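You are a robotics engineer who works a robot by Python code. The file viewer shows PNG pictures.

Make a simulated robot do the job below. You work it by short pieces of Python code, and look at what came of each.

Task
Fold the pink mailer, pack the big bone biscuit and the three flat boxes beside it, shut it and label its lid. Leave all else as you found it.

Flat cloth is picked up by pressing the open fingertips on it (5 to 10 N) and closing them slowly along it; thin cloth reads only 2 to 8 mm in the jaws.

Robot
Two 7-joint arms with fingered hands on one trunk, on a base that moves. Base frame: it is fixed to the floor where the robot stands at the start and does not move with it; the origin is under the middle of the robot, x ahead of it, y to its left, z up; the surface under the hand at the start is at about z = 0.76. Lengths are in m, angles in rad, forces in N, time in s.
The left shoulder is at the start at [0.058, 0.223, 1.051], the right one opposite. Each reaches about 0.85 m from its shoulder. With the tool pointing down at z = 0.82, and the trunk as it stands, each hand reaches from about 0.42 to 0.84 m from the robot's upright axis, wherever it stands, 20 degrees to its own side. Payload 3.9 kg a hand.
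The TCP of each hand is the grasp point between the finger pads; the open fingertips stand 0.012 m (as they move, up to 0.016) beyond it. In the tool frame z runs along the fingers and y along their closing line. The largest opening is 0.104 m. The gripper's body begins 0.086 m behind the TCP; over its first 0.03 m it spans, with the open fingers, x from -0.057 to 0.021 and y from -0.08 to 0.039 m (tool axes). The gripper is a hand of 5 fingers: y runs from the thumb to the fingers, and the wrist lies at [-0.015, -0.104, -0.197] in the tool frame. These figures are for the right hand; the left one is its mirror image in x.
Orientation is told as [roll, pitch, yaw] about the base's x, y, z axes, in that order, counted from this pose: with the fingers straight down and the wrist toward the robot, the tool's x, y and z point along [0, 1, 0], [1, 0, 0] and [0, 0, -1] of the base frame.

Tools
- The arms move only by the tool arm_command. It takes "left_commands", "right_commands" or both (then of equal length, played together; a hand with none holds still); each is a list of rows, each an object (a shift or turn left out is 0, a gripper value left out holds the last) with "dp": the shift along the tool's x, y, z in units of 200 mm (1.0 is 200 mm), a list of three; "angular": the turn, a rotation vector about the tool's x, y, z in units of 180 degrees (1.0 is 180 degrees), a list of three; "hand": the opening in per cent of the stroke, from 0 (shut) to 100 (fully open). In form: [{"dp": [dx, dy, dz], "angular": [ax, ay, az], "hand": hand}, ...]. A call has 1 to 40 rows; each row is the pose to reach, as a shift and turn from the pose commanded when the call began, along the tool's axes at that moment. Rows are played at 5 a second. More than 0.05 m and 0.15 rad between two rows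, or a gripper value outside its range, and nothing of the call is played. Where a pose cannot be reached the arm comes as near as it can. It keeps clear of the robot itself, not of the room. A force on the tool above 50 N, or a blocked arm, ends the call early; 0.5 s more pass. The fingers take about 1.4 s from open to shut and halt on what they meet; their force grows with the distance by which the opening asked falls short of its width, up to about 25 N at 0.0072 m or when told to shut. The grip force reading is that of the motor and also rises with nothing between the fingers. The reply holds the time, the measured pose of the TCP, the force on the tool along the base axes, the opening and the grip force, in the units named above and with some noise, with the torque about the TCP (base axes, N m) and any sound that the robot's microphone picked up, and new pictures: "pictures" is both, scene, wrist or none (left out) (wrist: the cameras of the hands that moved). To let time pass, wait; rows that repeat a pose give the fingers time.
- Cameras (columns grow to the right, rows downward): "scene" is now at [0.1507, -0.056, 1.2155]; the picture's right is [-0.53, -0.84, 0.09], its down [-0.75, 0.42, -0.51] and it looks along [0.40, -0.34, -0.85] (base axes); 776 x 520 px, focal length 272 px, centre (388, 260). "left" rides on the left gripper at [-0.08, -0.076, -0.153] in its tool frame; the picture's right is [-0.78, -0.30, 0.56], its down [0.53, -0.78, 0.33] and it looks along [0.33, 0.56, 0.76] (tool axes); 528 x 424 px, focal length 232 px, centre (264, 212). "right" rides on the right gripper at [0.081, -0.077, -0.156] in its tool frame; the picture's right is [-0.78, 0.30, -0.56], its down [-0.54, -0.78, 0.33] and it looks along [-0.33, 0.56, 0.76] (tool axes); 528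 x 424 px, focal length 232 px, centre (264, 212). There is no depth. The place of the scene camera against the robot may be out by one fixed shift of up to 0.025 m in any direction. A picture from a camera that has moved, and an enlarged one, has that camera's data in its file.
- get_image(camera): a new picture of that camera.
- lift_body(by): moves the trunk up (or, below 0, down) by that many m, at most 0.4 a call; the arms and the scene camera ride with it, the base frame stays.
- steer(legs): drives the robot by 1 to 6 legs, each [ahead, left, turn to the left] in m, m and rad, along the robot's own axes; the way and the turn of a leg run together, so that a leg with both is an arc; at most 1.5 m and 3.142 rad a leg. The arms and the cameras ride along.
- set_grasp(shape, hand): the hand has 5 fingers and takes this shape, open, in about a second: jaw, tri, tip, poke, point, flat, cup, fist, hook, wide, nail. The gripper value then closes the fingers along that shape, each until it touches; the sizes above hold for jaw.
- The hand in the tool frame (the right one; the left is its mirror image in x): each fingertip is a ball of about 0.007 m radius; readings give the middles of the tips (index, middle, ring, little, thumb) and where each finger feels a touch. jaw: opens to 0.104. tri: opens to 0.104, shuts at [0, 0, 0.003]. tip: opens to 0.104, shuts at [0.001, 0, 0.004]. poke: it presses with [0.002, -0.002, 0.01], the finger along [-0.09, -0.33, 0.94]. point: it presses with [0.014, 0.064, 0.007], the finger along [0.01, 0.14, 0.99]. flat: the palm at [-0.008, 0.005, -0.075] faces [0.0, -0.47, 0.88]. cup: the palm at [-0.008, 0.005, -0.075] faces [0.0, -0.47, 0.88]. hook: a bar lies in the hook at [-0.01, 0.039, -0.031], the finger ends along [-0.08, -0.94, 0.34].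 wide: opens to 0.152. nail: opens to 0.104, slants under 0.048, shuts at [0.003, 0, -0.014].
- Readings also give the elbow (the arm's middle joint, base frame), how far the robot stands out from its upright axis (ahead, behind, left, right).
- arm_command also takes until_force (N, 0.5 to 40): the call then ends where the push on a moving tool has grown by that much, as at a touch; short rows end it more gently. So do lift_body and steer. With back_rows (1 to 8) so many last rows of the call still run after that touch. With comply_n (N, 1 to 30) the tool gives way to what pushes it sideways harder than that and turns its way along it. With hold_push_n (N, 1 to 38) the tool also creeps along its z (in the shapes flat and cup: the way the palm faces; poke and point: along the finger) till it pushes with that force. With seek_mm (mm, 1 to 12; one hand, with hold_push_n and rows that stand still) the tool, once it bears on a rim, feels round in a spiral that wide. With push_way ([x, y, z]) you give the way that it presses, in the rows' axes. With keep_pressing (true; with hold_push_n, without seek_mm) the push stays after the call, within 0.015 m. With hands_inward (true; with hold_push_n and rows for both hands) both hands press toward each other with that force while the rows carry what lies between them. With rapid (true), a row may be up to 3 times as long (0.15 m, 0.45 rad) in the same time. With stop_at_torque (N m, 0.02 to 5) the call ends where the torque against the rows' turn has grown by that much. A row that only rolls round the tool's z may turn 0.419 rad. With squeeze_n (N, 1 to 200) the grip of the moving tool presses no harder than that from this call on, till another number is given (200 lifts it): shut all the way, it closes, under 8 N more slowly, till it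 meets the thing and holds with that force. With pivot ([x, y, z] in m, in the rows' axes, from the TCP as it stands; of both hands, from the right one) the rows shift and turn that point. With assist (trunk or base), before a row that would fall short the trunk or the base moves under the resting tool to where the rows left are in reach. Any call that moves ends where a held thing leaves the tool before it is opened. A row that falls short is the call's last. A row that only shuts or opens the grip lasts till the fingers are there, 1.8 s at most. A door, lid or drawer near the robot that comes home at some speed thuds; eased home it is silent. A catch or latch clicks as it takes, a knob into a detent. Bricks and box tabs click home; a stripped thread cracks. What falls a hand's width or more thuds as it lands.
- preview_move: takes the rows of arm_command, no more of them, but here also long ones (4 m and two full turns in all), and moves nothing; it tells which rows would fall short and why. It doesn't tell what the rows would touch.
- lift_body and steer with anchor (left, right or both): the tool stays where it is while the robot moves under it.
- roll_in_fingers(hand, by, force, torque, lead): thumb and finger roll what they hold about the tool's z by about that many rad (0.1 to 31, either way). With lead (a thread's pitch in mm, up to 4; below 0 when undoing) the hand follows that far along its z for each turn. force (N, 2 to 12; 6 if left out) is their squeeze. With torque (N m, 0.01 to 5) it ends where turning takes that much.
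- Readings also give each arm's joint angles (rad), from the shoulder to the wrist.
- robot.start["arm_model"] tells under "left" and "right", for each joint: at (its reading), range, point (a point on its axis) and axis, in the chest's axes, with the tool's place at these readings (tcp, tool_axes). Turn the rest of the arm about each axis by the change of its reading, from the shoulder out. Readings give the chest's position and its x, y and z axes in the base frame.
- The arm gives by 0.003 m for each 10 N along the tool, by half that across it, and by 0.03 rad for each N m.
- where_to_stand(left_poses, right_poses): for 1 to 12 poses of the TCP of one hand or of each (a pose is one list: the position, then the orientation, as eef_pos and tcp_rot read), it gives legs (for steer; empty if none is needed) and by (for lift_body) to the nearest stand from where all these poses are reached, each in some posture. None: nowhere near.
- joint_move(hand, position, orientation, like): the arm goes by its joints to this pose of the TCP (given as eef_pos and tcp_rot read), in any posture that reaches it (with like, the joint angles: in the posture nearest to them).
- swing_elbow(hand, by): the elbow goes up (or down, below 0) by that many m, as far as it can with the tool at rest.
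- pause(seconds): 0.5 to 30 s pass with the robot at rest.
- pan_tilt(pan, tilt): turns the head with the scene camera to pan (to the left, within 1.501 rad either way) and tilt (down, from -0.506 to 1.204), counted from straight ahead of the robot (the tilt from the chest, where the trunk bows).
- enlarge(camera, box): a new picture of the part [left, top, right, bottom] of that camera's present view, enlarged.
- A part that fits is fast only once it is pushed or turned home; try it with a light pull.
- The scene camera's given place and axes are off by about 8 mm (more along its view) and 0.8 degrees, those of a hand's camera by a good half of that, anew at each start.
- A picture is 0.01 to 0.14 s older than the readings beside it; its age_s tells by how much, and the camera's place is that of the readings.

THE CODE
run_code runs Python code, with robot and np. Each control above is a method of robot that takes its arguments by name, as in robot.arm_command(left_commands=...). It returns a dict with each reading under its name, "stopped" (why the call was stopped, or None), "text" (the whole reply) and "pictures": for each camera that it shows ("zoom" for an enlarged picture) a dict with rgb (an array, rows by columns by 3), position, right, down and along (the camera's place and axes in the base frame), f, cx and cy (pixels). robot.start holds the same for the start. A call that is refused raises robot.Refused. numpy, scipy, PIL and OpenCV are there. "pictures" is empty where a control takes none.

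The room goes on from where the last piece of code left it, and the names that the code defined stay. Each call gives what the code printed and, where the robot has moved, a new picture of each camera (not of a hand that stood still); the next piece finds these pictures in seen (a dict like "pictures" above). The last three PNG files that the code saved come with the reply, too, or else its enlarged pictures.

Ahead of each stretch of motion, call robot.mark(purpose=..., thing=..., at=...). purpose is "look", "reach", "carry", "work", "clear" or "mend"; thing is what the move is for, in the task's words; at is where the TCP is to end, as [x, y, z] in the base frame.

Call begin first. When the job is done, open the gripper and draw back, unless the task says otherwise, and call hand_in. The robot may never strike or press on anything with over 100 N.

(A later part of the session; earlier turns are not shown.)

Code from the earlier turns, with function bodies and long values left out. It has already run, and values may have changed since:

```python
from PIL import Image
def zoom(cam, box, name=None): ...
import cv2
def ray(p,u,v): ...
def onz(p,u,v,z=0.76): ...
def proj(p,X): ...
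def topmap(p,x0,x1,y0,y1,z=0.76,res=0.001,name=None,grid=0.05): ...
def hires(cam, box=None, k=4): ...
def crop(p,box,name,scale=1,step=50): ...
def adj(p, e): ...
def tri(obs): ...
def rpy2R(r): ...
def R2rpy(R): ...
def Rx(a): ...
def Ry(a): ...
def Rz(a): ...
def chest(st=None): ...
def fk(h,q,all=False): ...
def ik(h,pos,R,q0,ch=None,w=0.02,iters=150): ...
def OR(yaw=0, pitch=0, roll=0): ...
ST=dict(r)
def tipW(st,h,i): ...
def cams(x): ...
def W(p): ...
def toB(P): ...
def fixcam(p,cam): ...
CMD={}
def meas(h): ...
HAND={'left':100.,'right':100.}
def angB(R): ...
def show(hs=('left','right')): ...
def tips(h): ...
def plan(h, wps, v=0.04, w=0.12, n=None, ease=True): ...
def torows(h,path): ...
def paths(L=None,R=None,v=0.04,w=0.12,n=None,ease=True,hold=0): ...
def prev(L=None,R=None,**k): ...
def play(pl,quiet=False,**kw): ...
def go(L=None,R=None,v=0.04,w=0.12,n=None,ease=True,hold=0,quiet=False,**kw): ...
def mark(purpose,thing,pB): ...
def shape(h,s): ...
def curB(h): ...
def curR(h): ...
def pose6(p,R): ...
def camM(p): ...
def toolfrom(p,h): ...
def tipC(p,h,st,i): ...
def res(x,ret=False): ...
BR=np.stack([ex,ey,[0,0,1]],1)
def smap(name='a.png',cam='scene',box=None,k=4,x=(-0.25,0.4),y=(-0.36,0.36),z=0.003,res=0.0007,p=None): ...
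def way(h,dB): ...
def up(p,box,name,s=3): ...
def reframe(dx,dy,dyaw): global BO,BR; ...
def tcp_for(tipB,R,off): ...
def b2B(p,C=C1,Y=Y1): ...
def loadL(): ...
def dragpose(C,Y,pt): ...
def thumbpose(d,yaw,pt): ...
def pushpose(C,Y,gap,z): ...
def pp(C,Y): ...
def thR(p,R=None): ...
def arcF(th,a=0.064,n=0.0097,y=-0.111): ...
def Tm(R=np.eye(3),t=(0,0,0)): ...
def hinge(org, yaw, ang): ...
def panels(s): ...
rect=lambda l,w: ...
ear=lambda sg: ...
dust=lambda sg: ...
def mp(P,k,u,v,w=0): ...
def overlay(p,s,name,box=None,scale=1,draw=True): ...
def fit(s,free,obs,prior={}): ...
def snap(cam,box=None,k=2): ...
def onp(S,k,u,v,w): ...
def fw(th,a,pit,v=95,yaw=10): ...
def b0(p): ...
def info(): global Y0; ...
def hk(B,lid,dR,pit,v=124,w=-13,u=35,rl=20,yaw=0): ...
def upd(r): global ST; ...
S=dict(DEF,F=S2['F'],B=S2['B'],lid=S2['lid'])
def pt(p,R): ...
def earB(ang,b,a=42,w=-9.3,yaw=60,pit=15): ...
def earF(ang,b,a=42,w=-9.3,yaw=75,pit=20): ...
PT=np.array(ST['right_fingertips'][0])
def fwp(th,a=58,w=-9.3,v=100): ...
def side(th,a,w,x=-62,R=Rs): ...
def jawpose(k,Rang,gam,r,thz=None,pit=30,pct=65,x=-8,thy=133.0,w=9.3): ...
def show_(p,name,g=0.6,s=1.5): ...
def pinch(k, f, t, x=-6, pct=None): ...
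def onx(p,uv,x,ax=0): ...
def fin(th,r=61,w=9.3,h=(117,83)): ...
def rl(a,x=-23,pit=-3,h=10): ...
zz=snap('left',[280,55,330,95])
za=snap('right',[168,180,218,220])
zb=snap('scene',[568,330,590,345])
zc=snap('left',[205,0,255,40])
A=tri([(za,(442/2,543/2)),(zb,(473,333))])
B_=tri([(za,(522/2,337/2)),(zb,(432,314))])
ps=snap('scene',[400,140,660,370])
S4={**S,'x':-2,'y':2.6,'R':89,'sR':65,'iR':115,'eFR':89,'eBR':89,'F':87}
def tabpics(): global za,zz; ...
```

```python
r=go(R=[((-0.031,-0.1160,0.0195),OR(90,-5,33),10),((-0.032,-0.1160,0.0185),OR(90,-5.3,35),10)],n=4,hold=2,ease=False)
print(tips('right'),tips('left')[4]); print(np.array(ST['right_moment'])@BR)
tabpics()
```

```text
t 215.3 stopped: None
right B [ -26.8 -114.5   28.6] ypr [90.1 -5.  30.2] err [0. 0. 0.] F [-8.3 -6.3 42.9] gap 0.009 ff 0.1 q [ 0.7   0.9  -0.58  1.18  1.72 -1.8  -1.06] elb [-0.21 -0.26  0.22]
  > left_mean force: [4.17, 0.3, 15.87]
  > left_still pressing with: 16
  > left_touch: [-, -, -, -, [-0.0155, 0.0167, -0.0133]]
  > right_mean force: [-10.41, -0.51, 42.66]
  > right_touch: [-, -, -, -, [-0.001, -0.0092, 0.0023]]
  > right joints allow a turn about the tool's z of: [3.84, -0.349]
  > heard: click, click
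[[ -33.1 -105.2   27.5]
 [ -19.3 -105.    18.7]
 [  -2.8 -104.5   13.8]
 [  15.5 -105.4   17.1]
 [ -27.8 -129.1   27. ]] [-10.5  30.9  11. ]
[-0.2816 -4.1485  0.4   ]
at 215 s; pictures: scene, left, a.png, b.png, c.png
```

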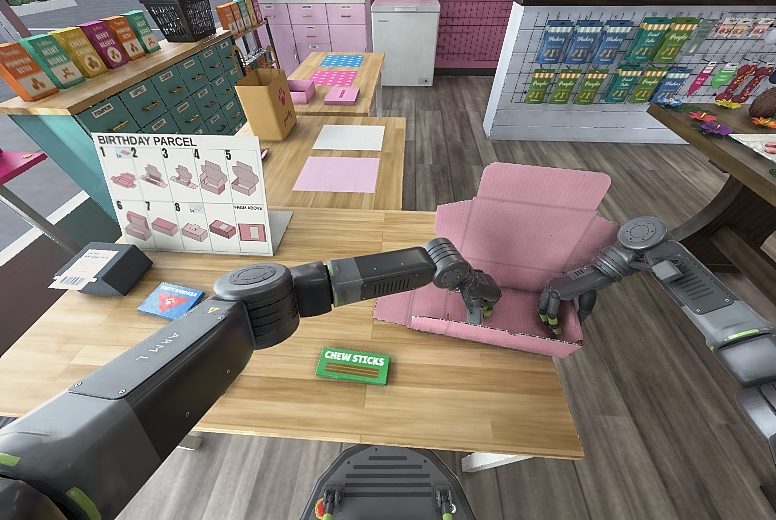

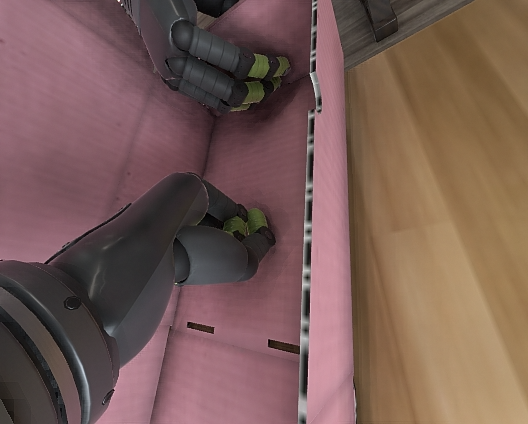

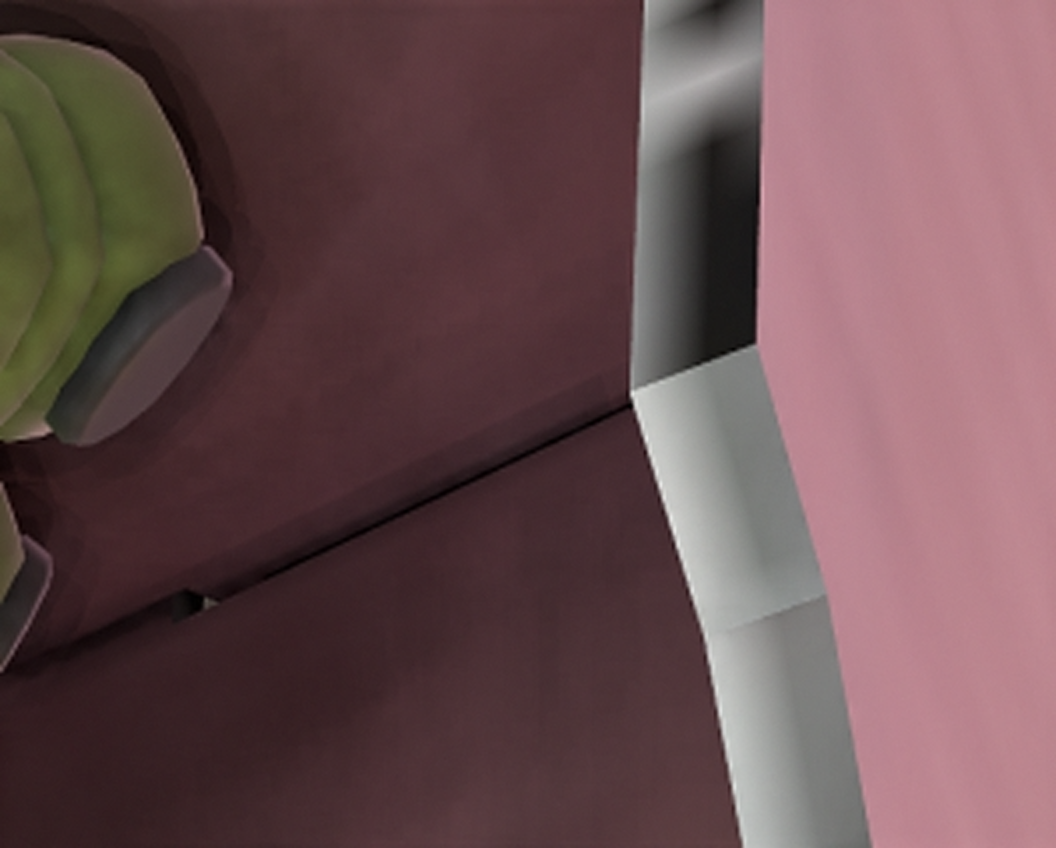

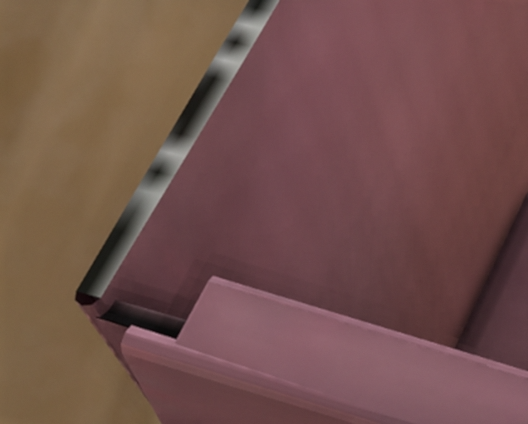

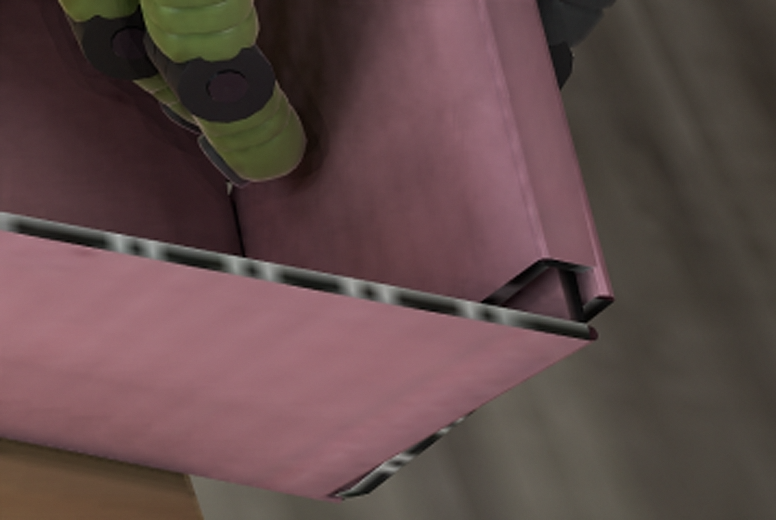

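```python
mark('clear','pink mailer: right wall is locked',(-0.020,-0.116,0.040))
CMD['left']=meas('left')
pl_=curB('left'); Rl=curR('left')
r=go(R=[((-0.027,-0.1160,0.030),OR(90,-4,24),14),((-0.022,-0.1160,0.040),OR(90,-2,12),22)],
     L=[(pl_+[0,0.002,0.012],Rl,HAND['left']),(pl_+[-0.005,0.02,0.06],Rl,HAND['left'])],n=6)
print(HAND)
zz=snap('left'); Image.fromarray(zz['rgb']).save('a.png')
zx=snap('scene',[545,320,590,360]); Image.fromarray(zx['rgb']).save('c.png')
```

```text
t 217.9 stopped: None
left B [-7.2 76.5 38.1] ypr [-62.4  -1.2  -0. ] err [0. 0. 0.] F [ 0.4 -0.2  0.2] gap 0.0 ff 0.1 q [ 1.24 -0.01 -1.5   1.31  1.17 -0.91  0.  ] elb [-0.2   0.43  0.26]
right B [ -25.  -116.1   22.2] ypr [89.6 -2.1 20.1] err [0. 0. 0.] F [-0.4  0.8  3.8] gap 0.0235 ff 0.0 q [ 0.54  1.   -0.48  1.38  1.75 -1.63 -1.12] elb [-0.24 -0.29  0.23]
  > right_touch: [-, -, [-0.0309, 0.0198, 0.0075], -, -]
  > left joints allow a turn about the tool's z of: [1.047, -1.571]
  > right joints allow a turn about the tool's z of: [3.84, -1.92]
{'left': 100.0, 'right': 22.0}
at 218 s; pictures: scene, right, left, a.png, c.png
```

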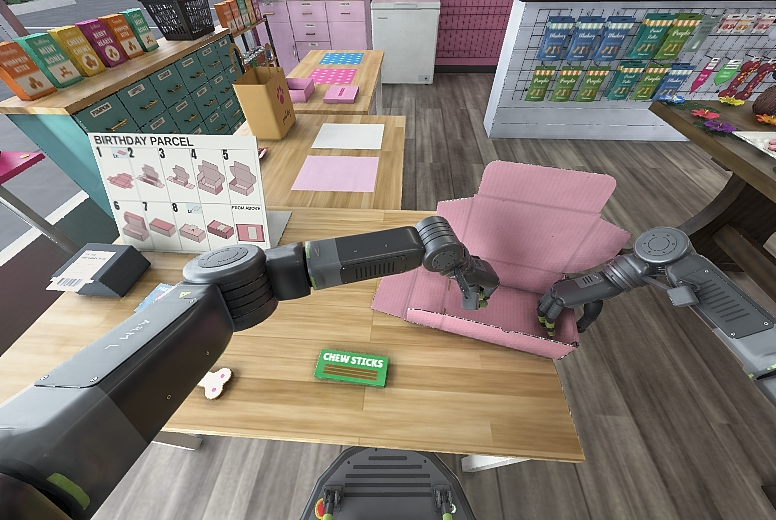

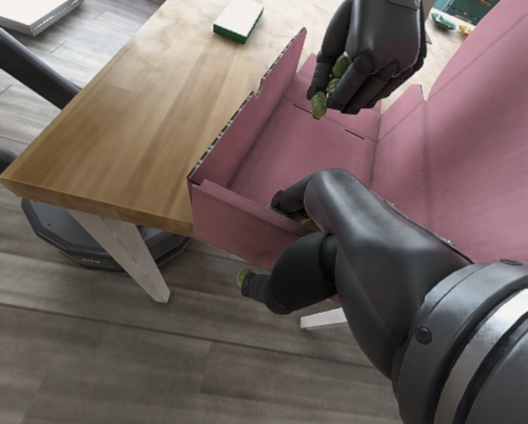

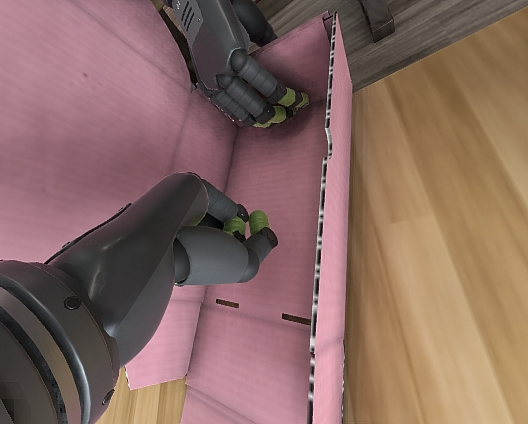

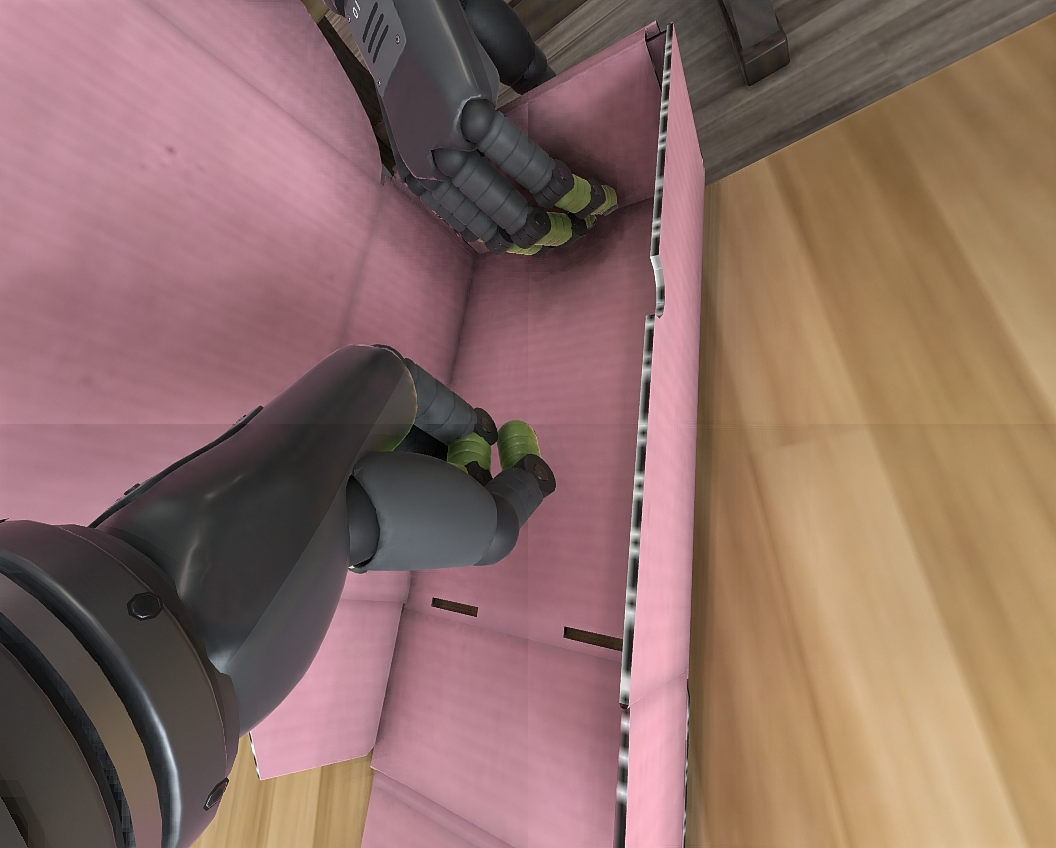

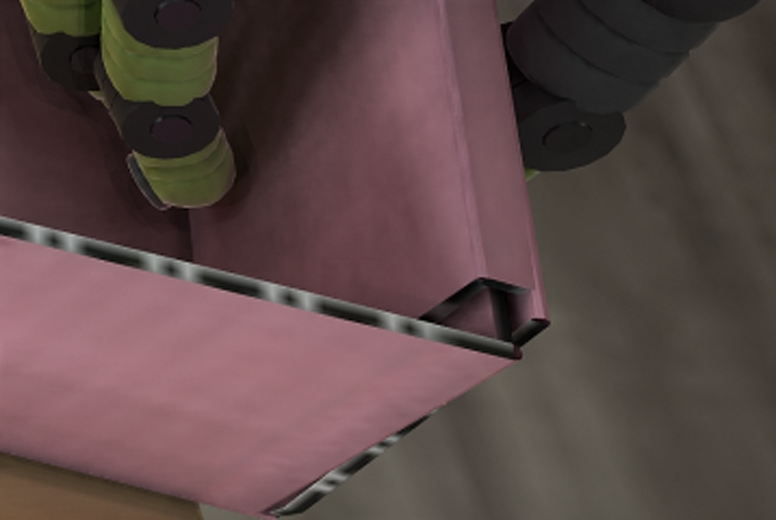

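```python
def play(pl,quiet=False,**kw):
    N=len(next(iter(pl.values())))
    for a in range(0,N,40):
        sub={h:p[a:a+40] for h,p in pl.items()}
        r=upd(robot.arm_command(**{h+'_commands':torows(h,p) for h,p in sub.items()},**kw))
        for h,p in sub.items():
            HAND[h]=p[-1][2]
            m=meas(h); F=np.linalg.norm(ST[h+'_contact_force'])
            if r['stopped'] or 'hold_push_n' in kw or 'comply_n' in kw or np.linalg.norm(m[0]-p[-1][0])>0.007+0.0005*F: 
                CMD[h]=m
            else: CMD[h]=(p[-1][0],p[-1][1])
        if r['stopped']: break
    if not quiet: show(list(pl))
    return r
PTL=np.array(PT)*[-1,1,1]
def ptl(p,R): return (tcp_for(np.array(p,float),R,PTL),R)
wr=[((-0.020,-0.116,0.050),OR(90,-2,10),26),((-0.020,-0.114,0.098),OR(88,-2,2),30),((-0.055,-0.075,0.118),OR(42,-5),36),((-0.084,-0.045,0.104),OR(0,-8),40)]
wl=[ptl((0.010,0.070,0.050),OR(-62,5)),ptl((0.015,0.170,0.058),OR(-61,12)),ptl((0.050,0.232,0.052),OR(-60,15)),ptl((0.104,0.228,0.046),OR(-60,15))]
prev(R=wr+[((-0.084,-0.045,0.042),OR(0,-8),40)]); prev(L=wl)
print(PT)
```

```text
rows [21] every row is in reach
right fingertips at the last pose, as now bent (base frame): [[0.165, -0.668, 0.794], [0.157, -0.683, 0.794], [0.149, -0.699, 0.797], [0.143, -0.711, 0.809], [0.131, -0.653, 0.8]]
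rows [10] every row is in reach
left fingertips at the last pose, as now bent (base frame): [[0.468, -0.455, 0.844], [0.484, -0.454, 0.844], [0.499, -0.451, 0.848], [0.511, -0.45, 0.852], [0.452, -0.486, 0.812]]
[ 0.0137  0.0658 -0.0012]
at 218 s; pictures: scene
```

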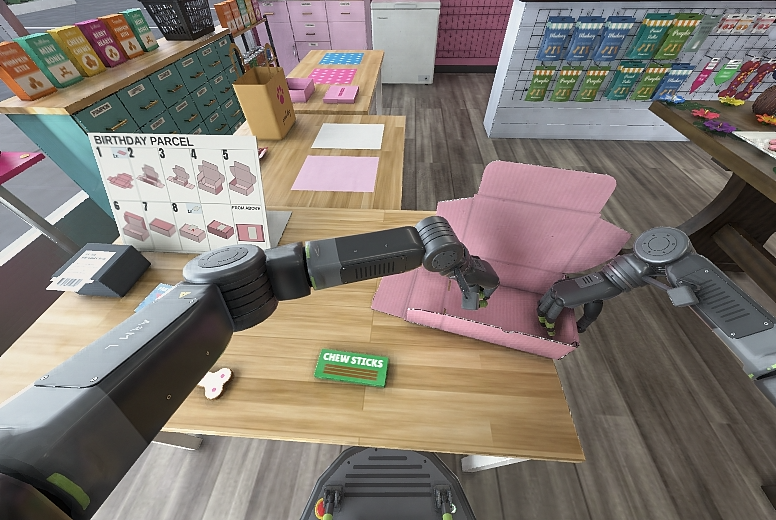

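```python
mark('reach','pink mailer: left back ear and front wall',wl[-1][0])
shape('left','point')
r=go(R=wr,L=wl,n=18)
print(tips('left')[0],tips('right'))
ps=snap('scene',[350,140,660,380]); pl=snap('left'); pr=snap('right')
S={**S,'x':-2,'y':4,'R':89,'sR':88,'iR':92,'eFR':89,'eBR':89,'F':87,'B':86}
overlay(ps,S,'a.png',scale=2); overlay(pl,S,'b.png'); overlay(pr,S,'c.png')
```

```text
left point None [[-13.0, 68.0, -2.0], [11.0, -8.0, -53.0], [26.0, -10.0, -60.0], [37.0, -9.0, -63.0], [-19.0, 33.0, -26.0]] 0.0
t 223.6 stopped: None
left B [ 84.  289.2  27.9] ypr [-60.   14.7   0.1] err [-0.3 -0.4  0.1] F [ 0.3 -0.1  0.3] gap 0.0959 ff 0.1 q [ 1.11  0.38 -1.24  1.13  1.74 -0.76 -0.89] elb [-0.26  0.55  0.23]
right B [-85.7 -45.4 102.8] ypr [-0.  -8.  -0.2] err [-1.7 -0.4 -1.2] F [-0.2 -0.2 -0.1] gap 0.0408 ff 0.1 q [ 0.26  1.16 -0.35  2.48  0.74 -1.6   1.14] elb [-0.29 -0.32  0.25]
  > left joints allow a turn about the tool's z of: [0.873, -0.175]
  > right joints allow a turn about the tool's z of: [0.524, -4.189]
[102.3 229.4  43.8] [[ -59.   -39.6   95.2]
 [ -59.6  -56.    95.1]
 [ -57.2  -72.4   99.1]
 [ -54.7  -88.6  111. ]
 [-113.7  -45.   103.4]]
at 224 s; pictures: scene, right, left, a.png, b.png, c.png
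```

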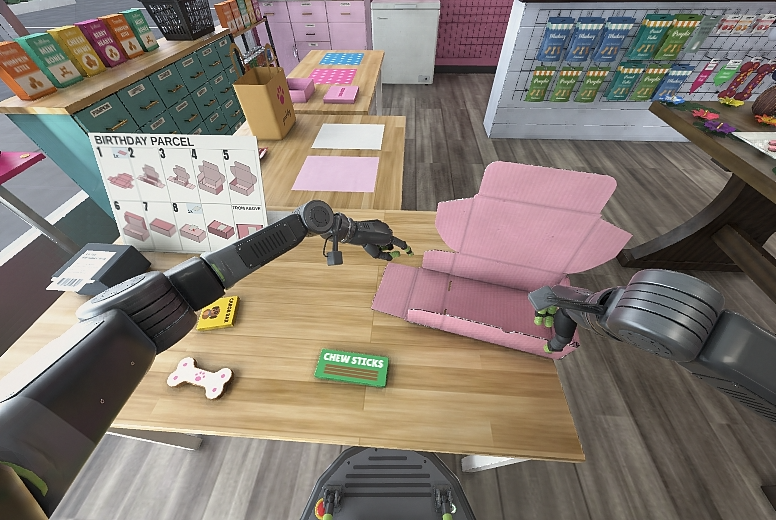

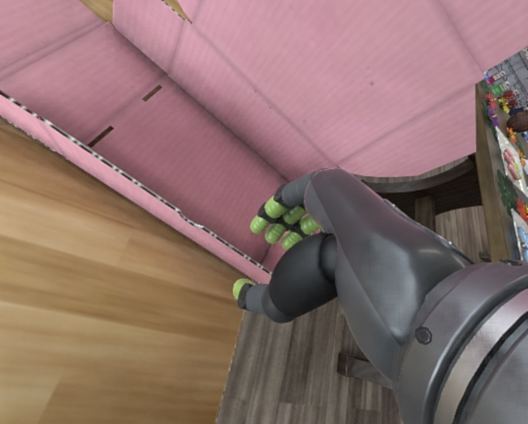

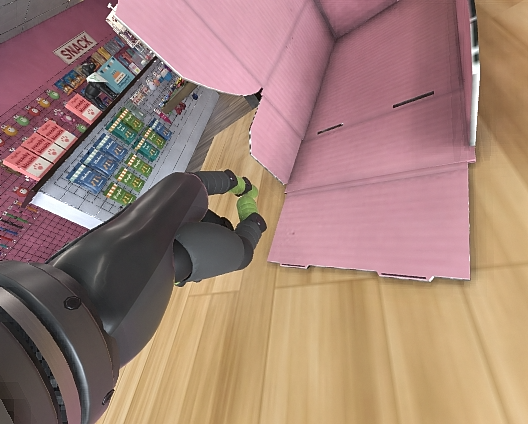

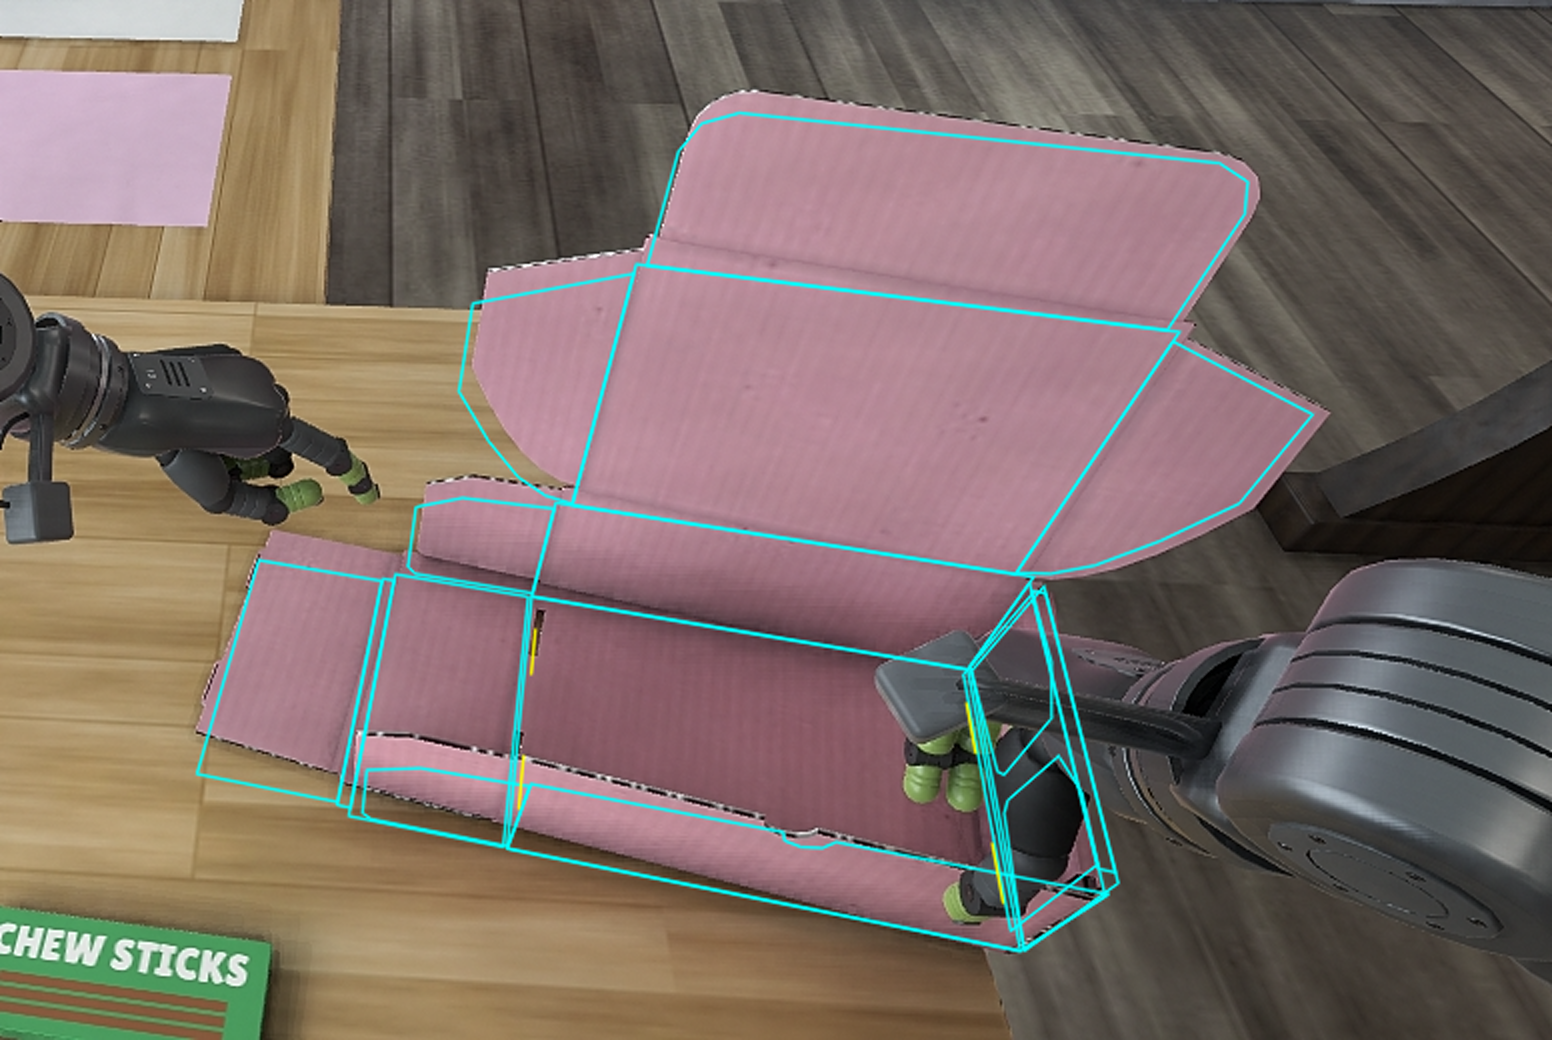

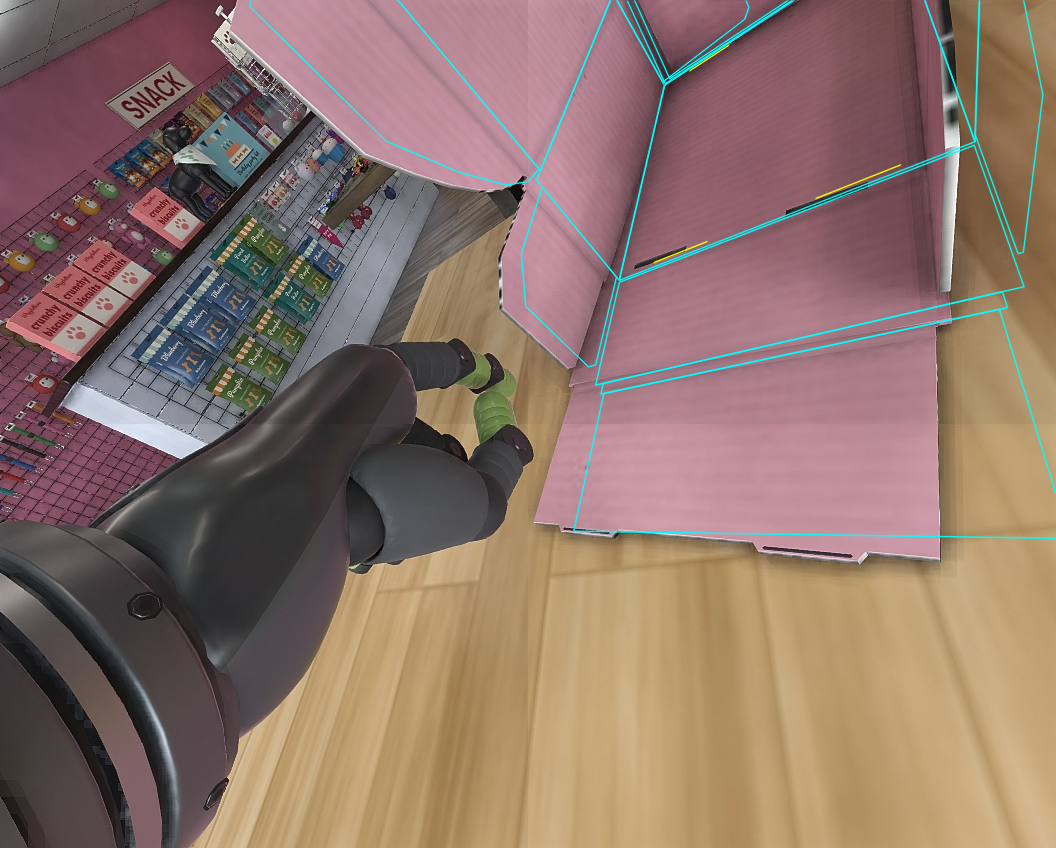

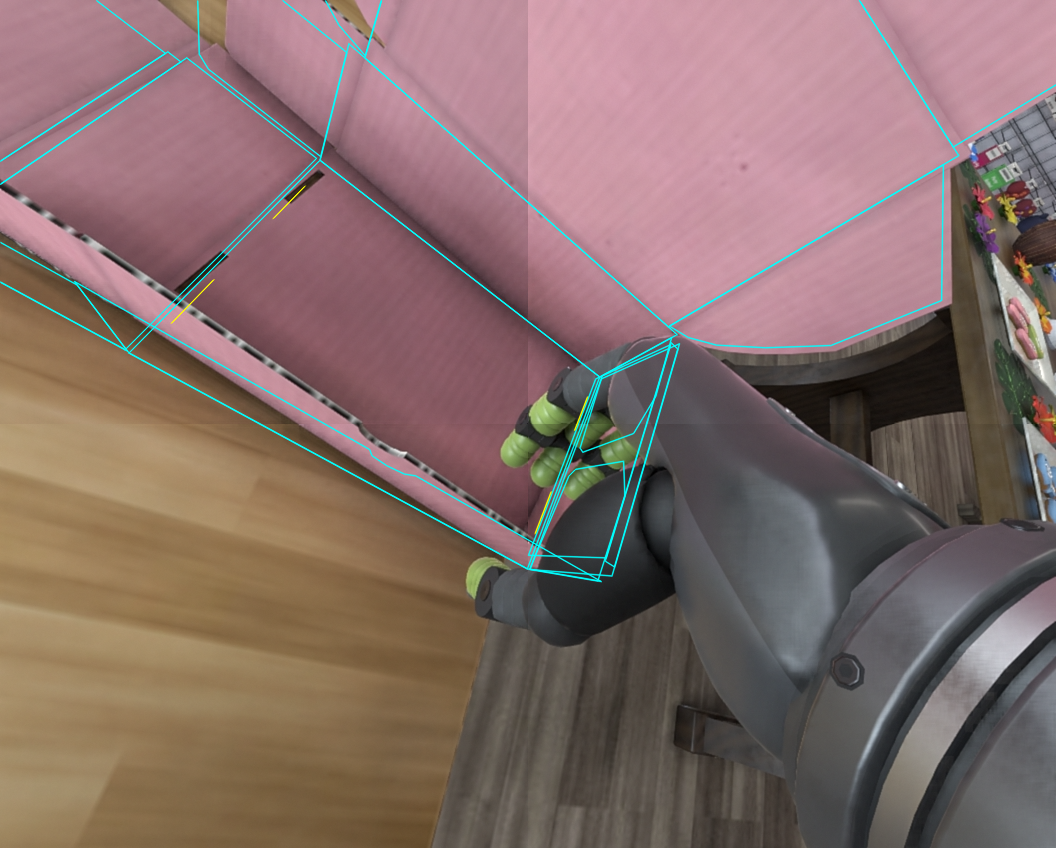

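```python
h=lambda u,v:(u/2,v/2)
obs=[(ps,[(('iL',75.2,73.2),h(196,731)),(('iL',75.2,-73.2),h(271,530)),(('eBL',74,-58.2),h(427,483)),(('eFL',74,58.2),h(356,735)),(('dL',69,-119),h(490,269)),(('dR',69,119),h(1329,411)),(('base',57.6,116.6),h(541,610))]),
 (pl,[(('iL',75.2,-73.2),(534,522)),(('iL',75.2,73.2),(940,559)),(('base',57.6,116.6),(635,267)),(('base',25.8,116.6),(686,248)),(('base',-25.8,116.6),(786,212)),(('base',-57.6,116.6),(869,183)),(('L',78.8,79.8),(950,320)),(('eBL',74,-58.2),(500,309)),(('eFL',74,58.2),(944,291))]),
 (pr,[(('base',57.6,116.6),(322,173)),(('base',25.8,116.6),(287,201)),(('base',-25.8,116.6),(226,253)),(('F',76.2,11),(405,453))])]
S=fit(S,['x','y','yaw','F','B','lid'],obs)
overlay(ps,S,'a.png',scale=2); overlay(pl,S,'b.png'); overlay(pr,S,'c.png')
```

```text
{'x': np.float64(2.3), 'y': np.float64(5.9), 'yaw': np.float64(-4.0), 'F': np.float64(87.9), 'B': np.float64(84.7), 'lid': np.float64(-4.8)} res [1, 1, 2, 1, 1, 1, 2, -2, 1, 1, -7, 2, 0, 2, 3, 2, -1, 0, 2, 1, -1, 4, 1, 5, -6, 8, -3, 0, 1, 5, -2, -298, -4, 9, -1, 10, -7, 15, 1, 8]
at 224 s; pictures: a.png, b.png, c.png
```

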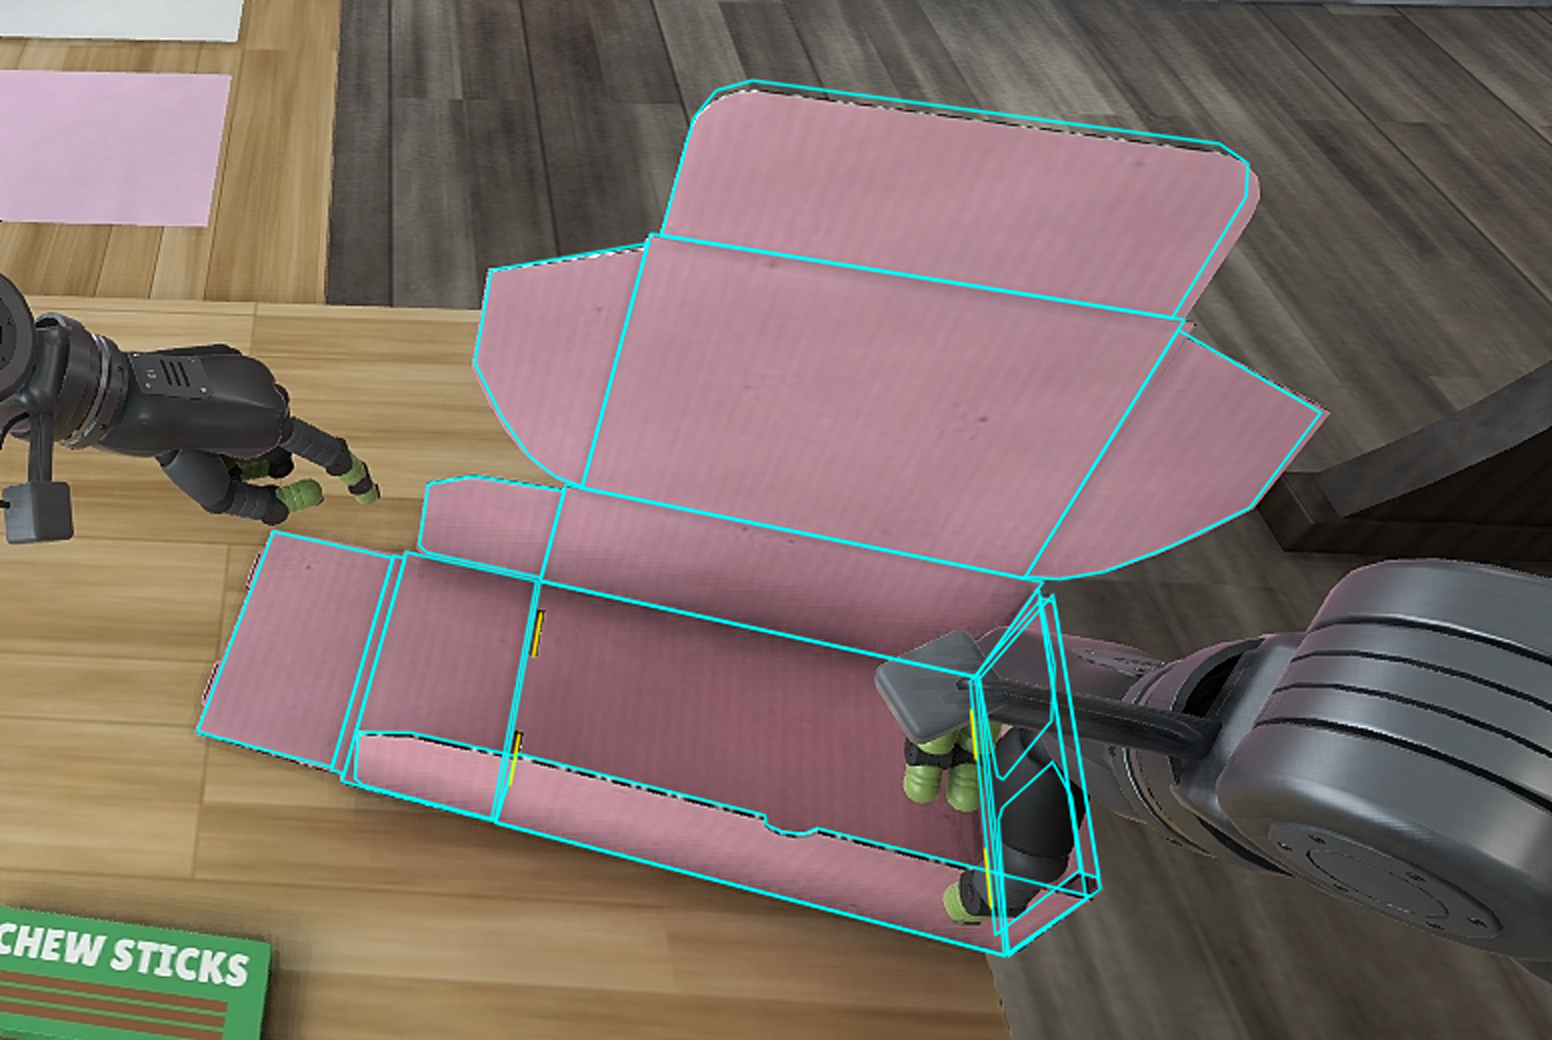

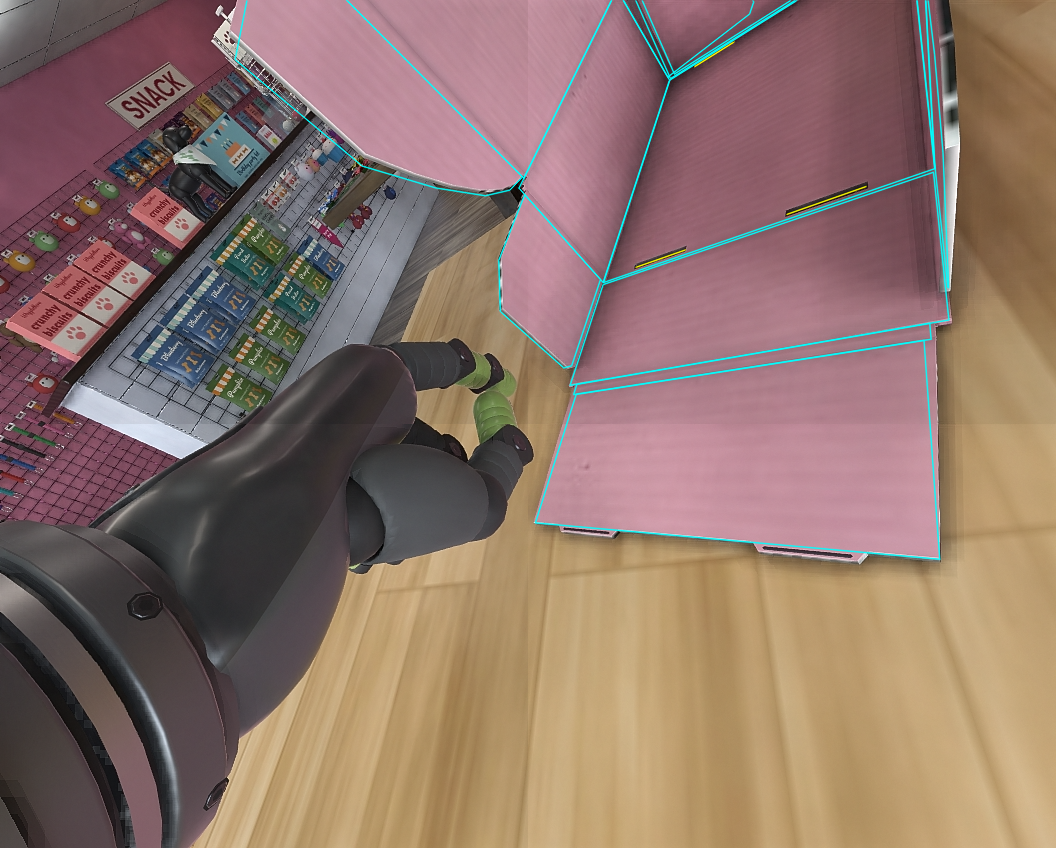

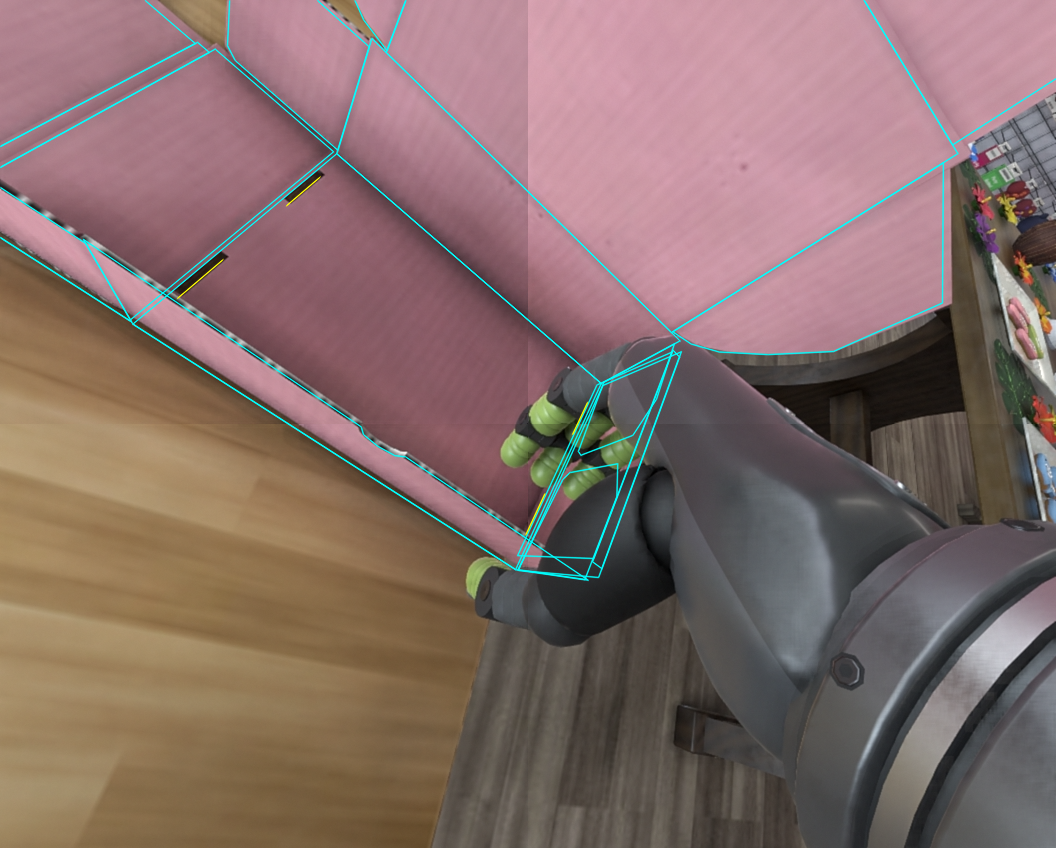

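```python
reframe(S['x']/1000,S['y']/1000,S['yaw']); S.update(x=0,y=0,yaw=0)
def earBL(ang,b,a=42,w=-9.3,yaw=-60,pit=15): return ptl(onp(dict(S,eBL=ang),'eBL',b,-a,w),OR(yaw,pit))
def earFL(ang,b,a=42,w=-9.3,yaw=-75,pit=20): return ptl(onp(dict(S,eFL=ang),'eFL',b,a,w),OR(yaw,pit))
print(tips('left')[0])
wb=[earBL(0,92,w=-17,yaw=-56),earBL(0,60,w=-15,yaw=-56),earBL(20,56,yaw=-57),earBL(45,55,yaw=-58),earBL(70,55),earBL(98,55),earBL(124,55)]
wt=[earBL(95,58,w=-14),ptl((-0.015,0.190,0.046),OR(-52,17)),ptl((-0.070,0.220,0.046),OR(-44,19)),earFL(0,88,w=-20,yaw=-38),earFL(0,60,w=-15,yaw=-38)]
wf=[earFL(20,56,yaw=-42),earFL(45,55,yaw=-52),earFL(70,55,yaw=-63),earFL(98,55,yaw=-75),earFL(126,55,yaw=-84)]
prev(L=wb+wt+wf,v=0.03)
for w_ in wb+wt+wf: print(np.round(1000*(w_[0]+w_[1]@PTL)),np.round(1000*(w_[0]+w_[1]@np.array([-0.019,0.033,-0.026]))))
```

```text
frame [ 0.25   -0.6688  0.76  ] -36.89811825036274
[ 84.2 229.9  43.8]
rows [26] every row is in reach
left fingertips at the last pose, as now bent (base frame): [[0.283, -0.572, 0.805], [0.347, -0.511, 0.836], [0.361, -0.515, 0.84], [0.373, -0.519, 0.843], [0.3, -0.536, 0.82]]
[101. 212.  43.] [ 75. 241.  58.]
[ 99. 180.  43.] [ 73. 209.  58.]
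[ 74. 176.  45.] [ 49. 205.  61.]
[ 52. 166.  47.] [ 27. 195.  63.]
[ 36. 148.  49.] [ 12. 178.  64.]
[ 29. 122.  49.] [  5. 152.  65.]
[34. 97. 49.] [ 10. 128.  64.]
[ 25. 129.  50.] [  2. 160.  65.]
[-15. 190.  46.] [-43. 217.  60.]
[-70. 220.  46.] [-102.  243.   59.]
[-102.  209.   44.] [-136.  229.   56.]
[-97. 180.  44.] [-131.  201.   56.]
[-71. 176.  45.] [-104.  199.   57.]
[-50. 166.  45.] [-78. 194.  58.]
[-33. 148.  46.] [-56. 181.  58.]
[-26. 122.  46.] [-41. 159.  58.]
[-32.  96.  46.] [-41. 134.  58.]
at 224 s; pictures: scene
```

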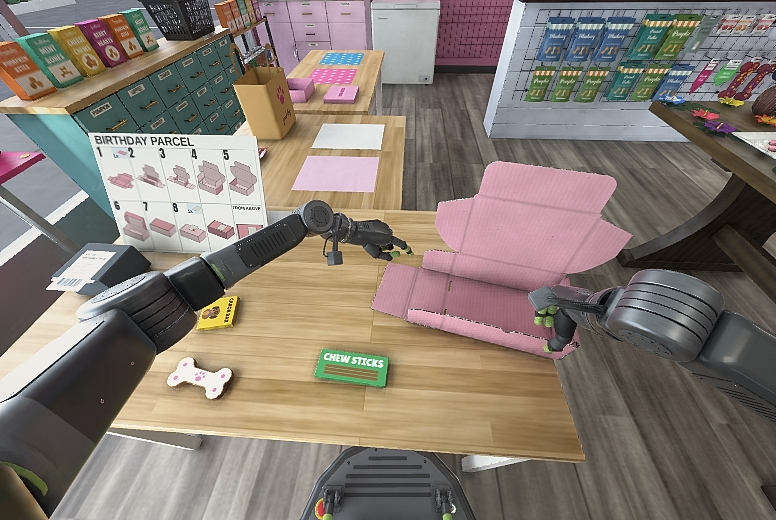

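```python
mark('reach','pink mailer: front wall',(-0.0835,-0.047,0.044))
r=go(R=[((-0.0835,-0.049,0.080),OR(0,-4),34),((-0.0835,-0.047,0.046),OR(0,-2),20)],L=wb[:1],n=7,quiet=True)
r=go(R=[((-0.0835,-0.047,0.046),OR(0,-2),0)],n=1,hold=1,squeeze_n=16)
print(tips('right'))
r=go(R=[((-0.0835,-0.047,0.0405),OR(0,-2),0)],n=2,hold=2)
print(tips('right'))
ps=snap('scene',[350,140,660,380]); pr=snap('right')
overlay(ps,S,'a.png',scale=2); overlay(pr,S,'c.png')
```

```text
t 228.0 stopped: None
right B [-85.3 -48.   44.4] ypr [-0.2 -2.1 -0.1] err [-1.8 -1.  -1.6] F [-0.  -0.1 -0.6] gap 0.0042 ff 16.4 q [ 0.11  1.07 -0.49  2.45  0.35 -1.51  1.25] elb [-0.29 -0.34  0.22]
  > left_mean force: [0.06, -0.09, 0.05]
  > right_mean force: [0.28, 0.11, 0.03]
  > right_touch: [[0.0067, 0.004, 0.004], [-0.0103, 0.0025, 0.0033], [-0.0271, 0.0007, 0.0003], -, [0.0009, 0.0001, 0.0008]]
  > right joints allow a turn about the tool's z of: [0.524, -4.538]
[[-75.7 -41.3  41.1]
 [-77.3 -59.6  40.8]
 [-79.5 -74.8  44.1]
 [-77.5 -91.1  55.9]
 [-90.8 -46.4  42.1]]
t 228.9 stopped: None
right B [-85.4 -48.2  42.2] ypr [-0.1 -1.8 -0.1] err [-1.9 -1.2  1.7] F [0.2 0.2 7.2] gap 0.0055 ff 16.2 q [ 0.1   1.07 -0.49  2.44  0.33 -1.5   1.25] elb [-0.29 -0.34  0.22]
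  > left_mean force: [-0.37, 0.28, -0.15]
  > right_mean force: [-0.01, -0.47, 7.06]
  > right_touch: [[0.0065, 0.0033, 0.0023], [-0.0096, 0.0021, 0.0027], [-0.0278, -0.0002, -0.0002], -, [-0.001, 0.0007, 0.0007]]
  > right joints allow a turn about the tool's z of: [0.524, -4.538]
[[-76.  -43.2  40.1]
 [-78.7 -59.7  38.6]
 [-79.9 -74.6  42.4]
 [-77.6 -91.2  53.7]
 [-89.6 -47.4  41.2]]
at 229 s; pictures: scene, right, left, a.png, c.png
```

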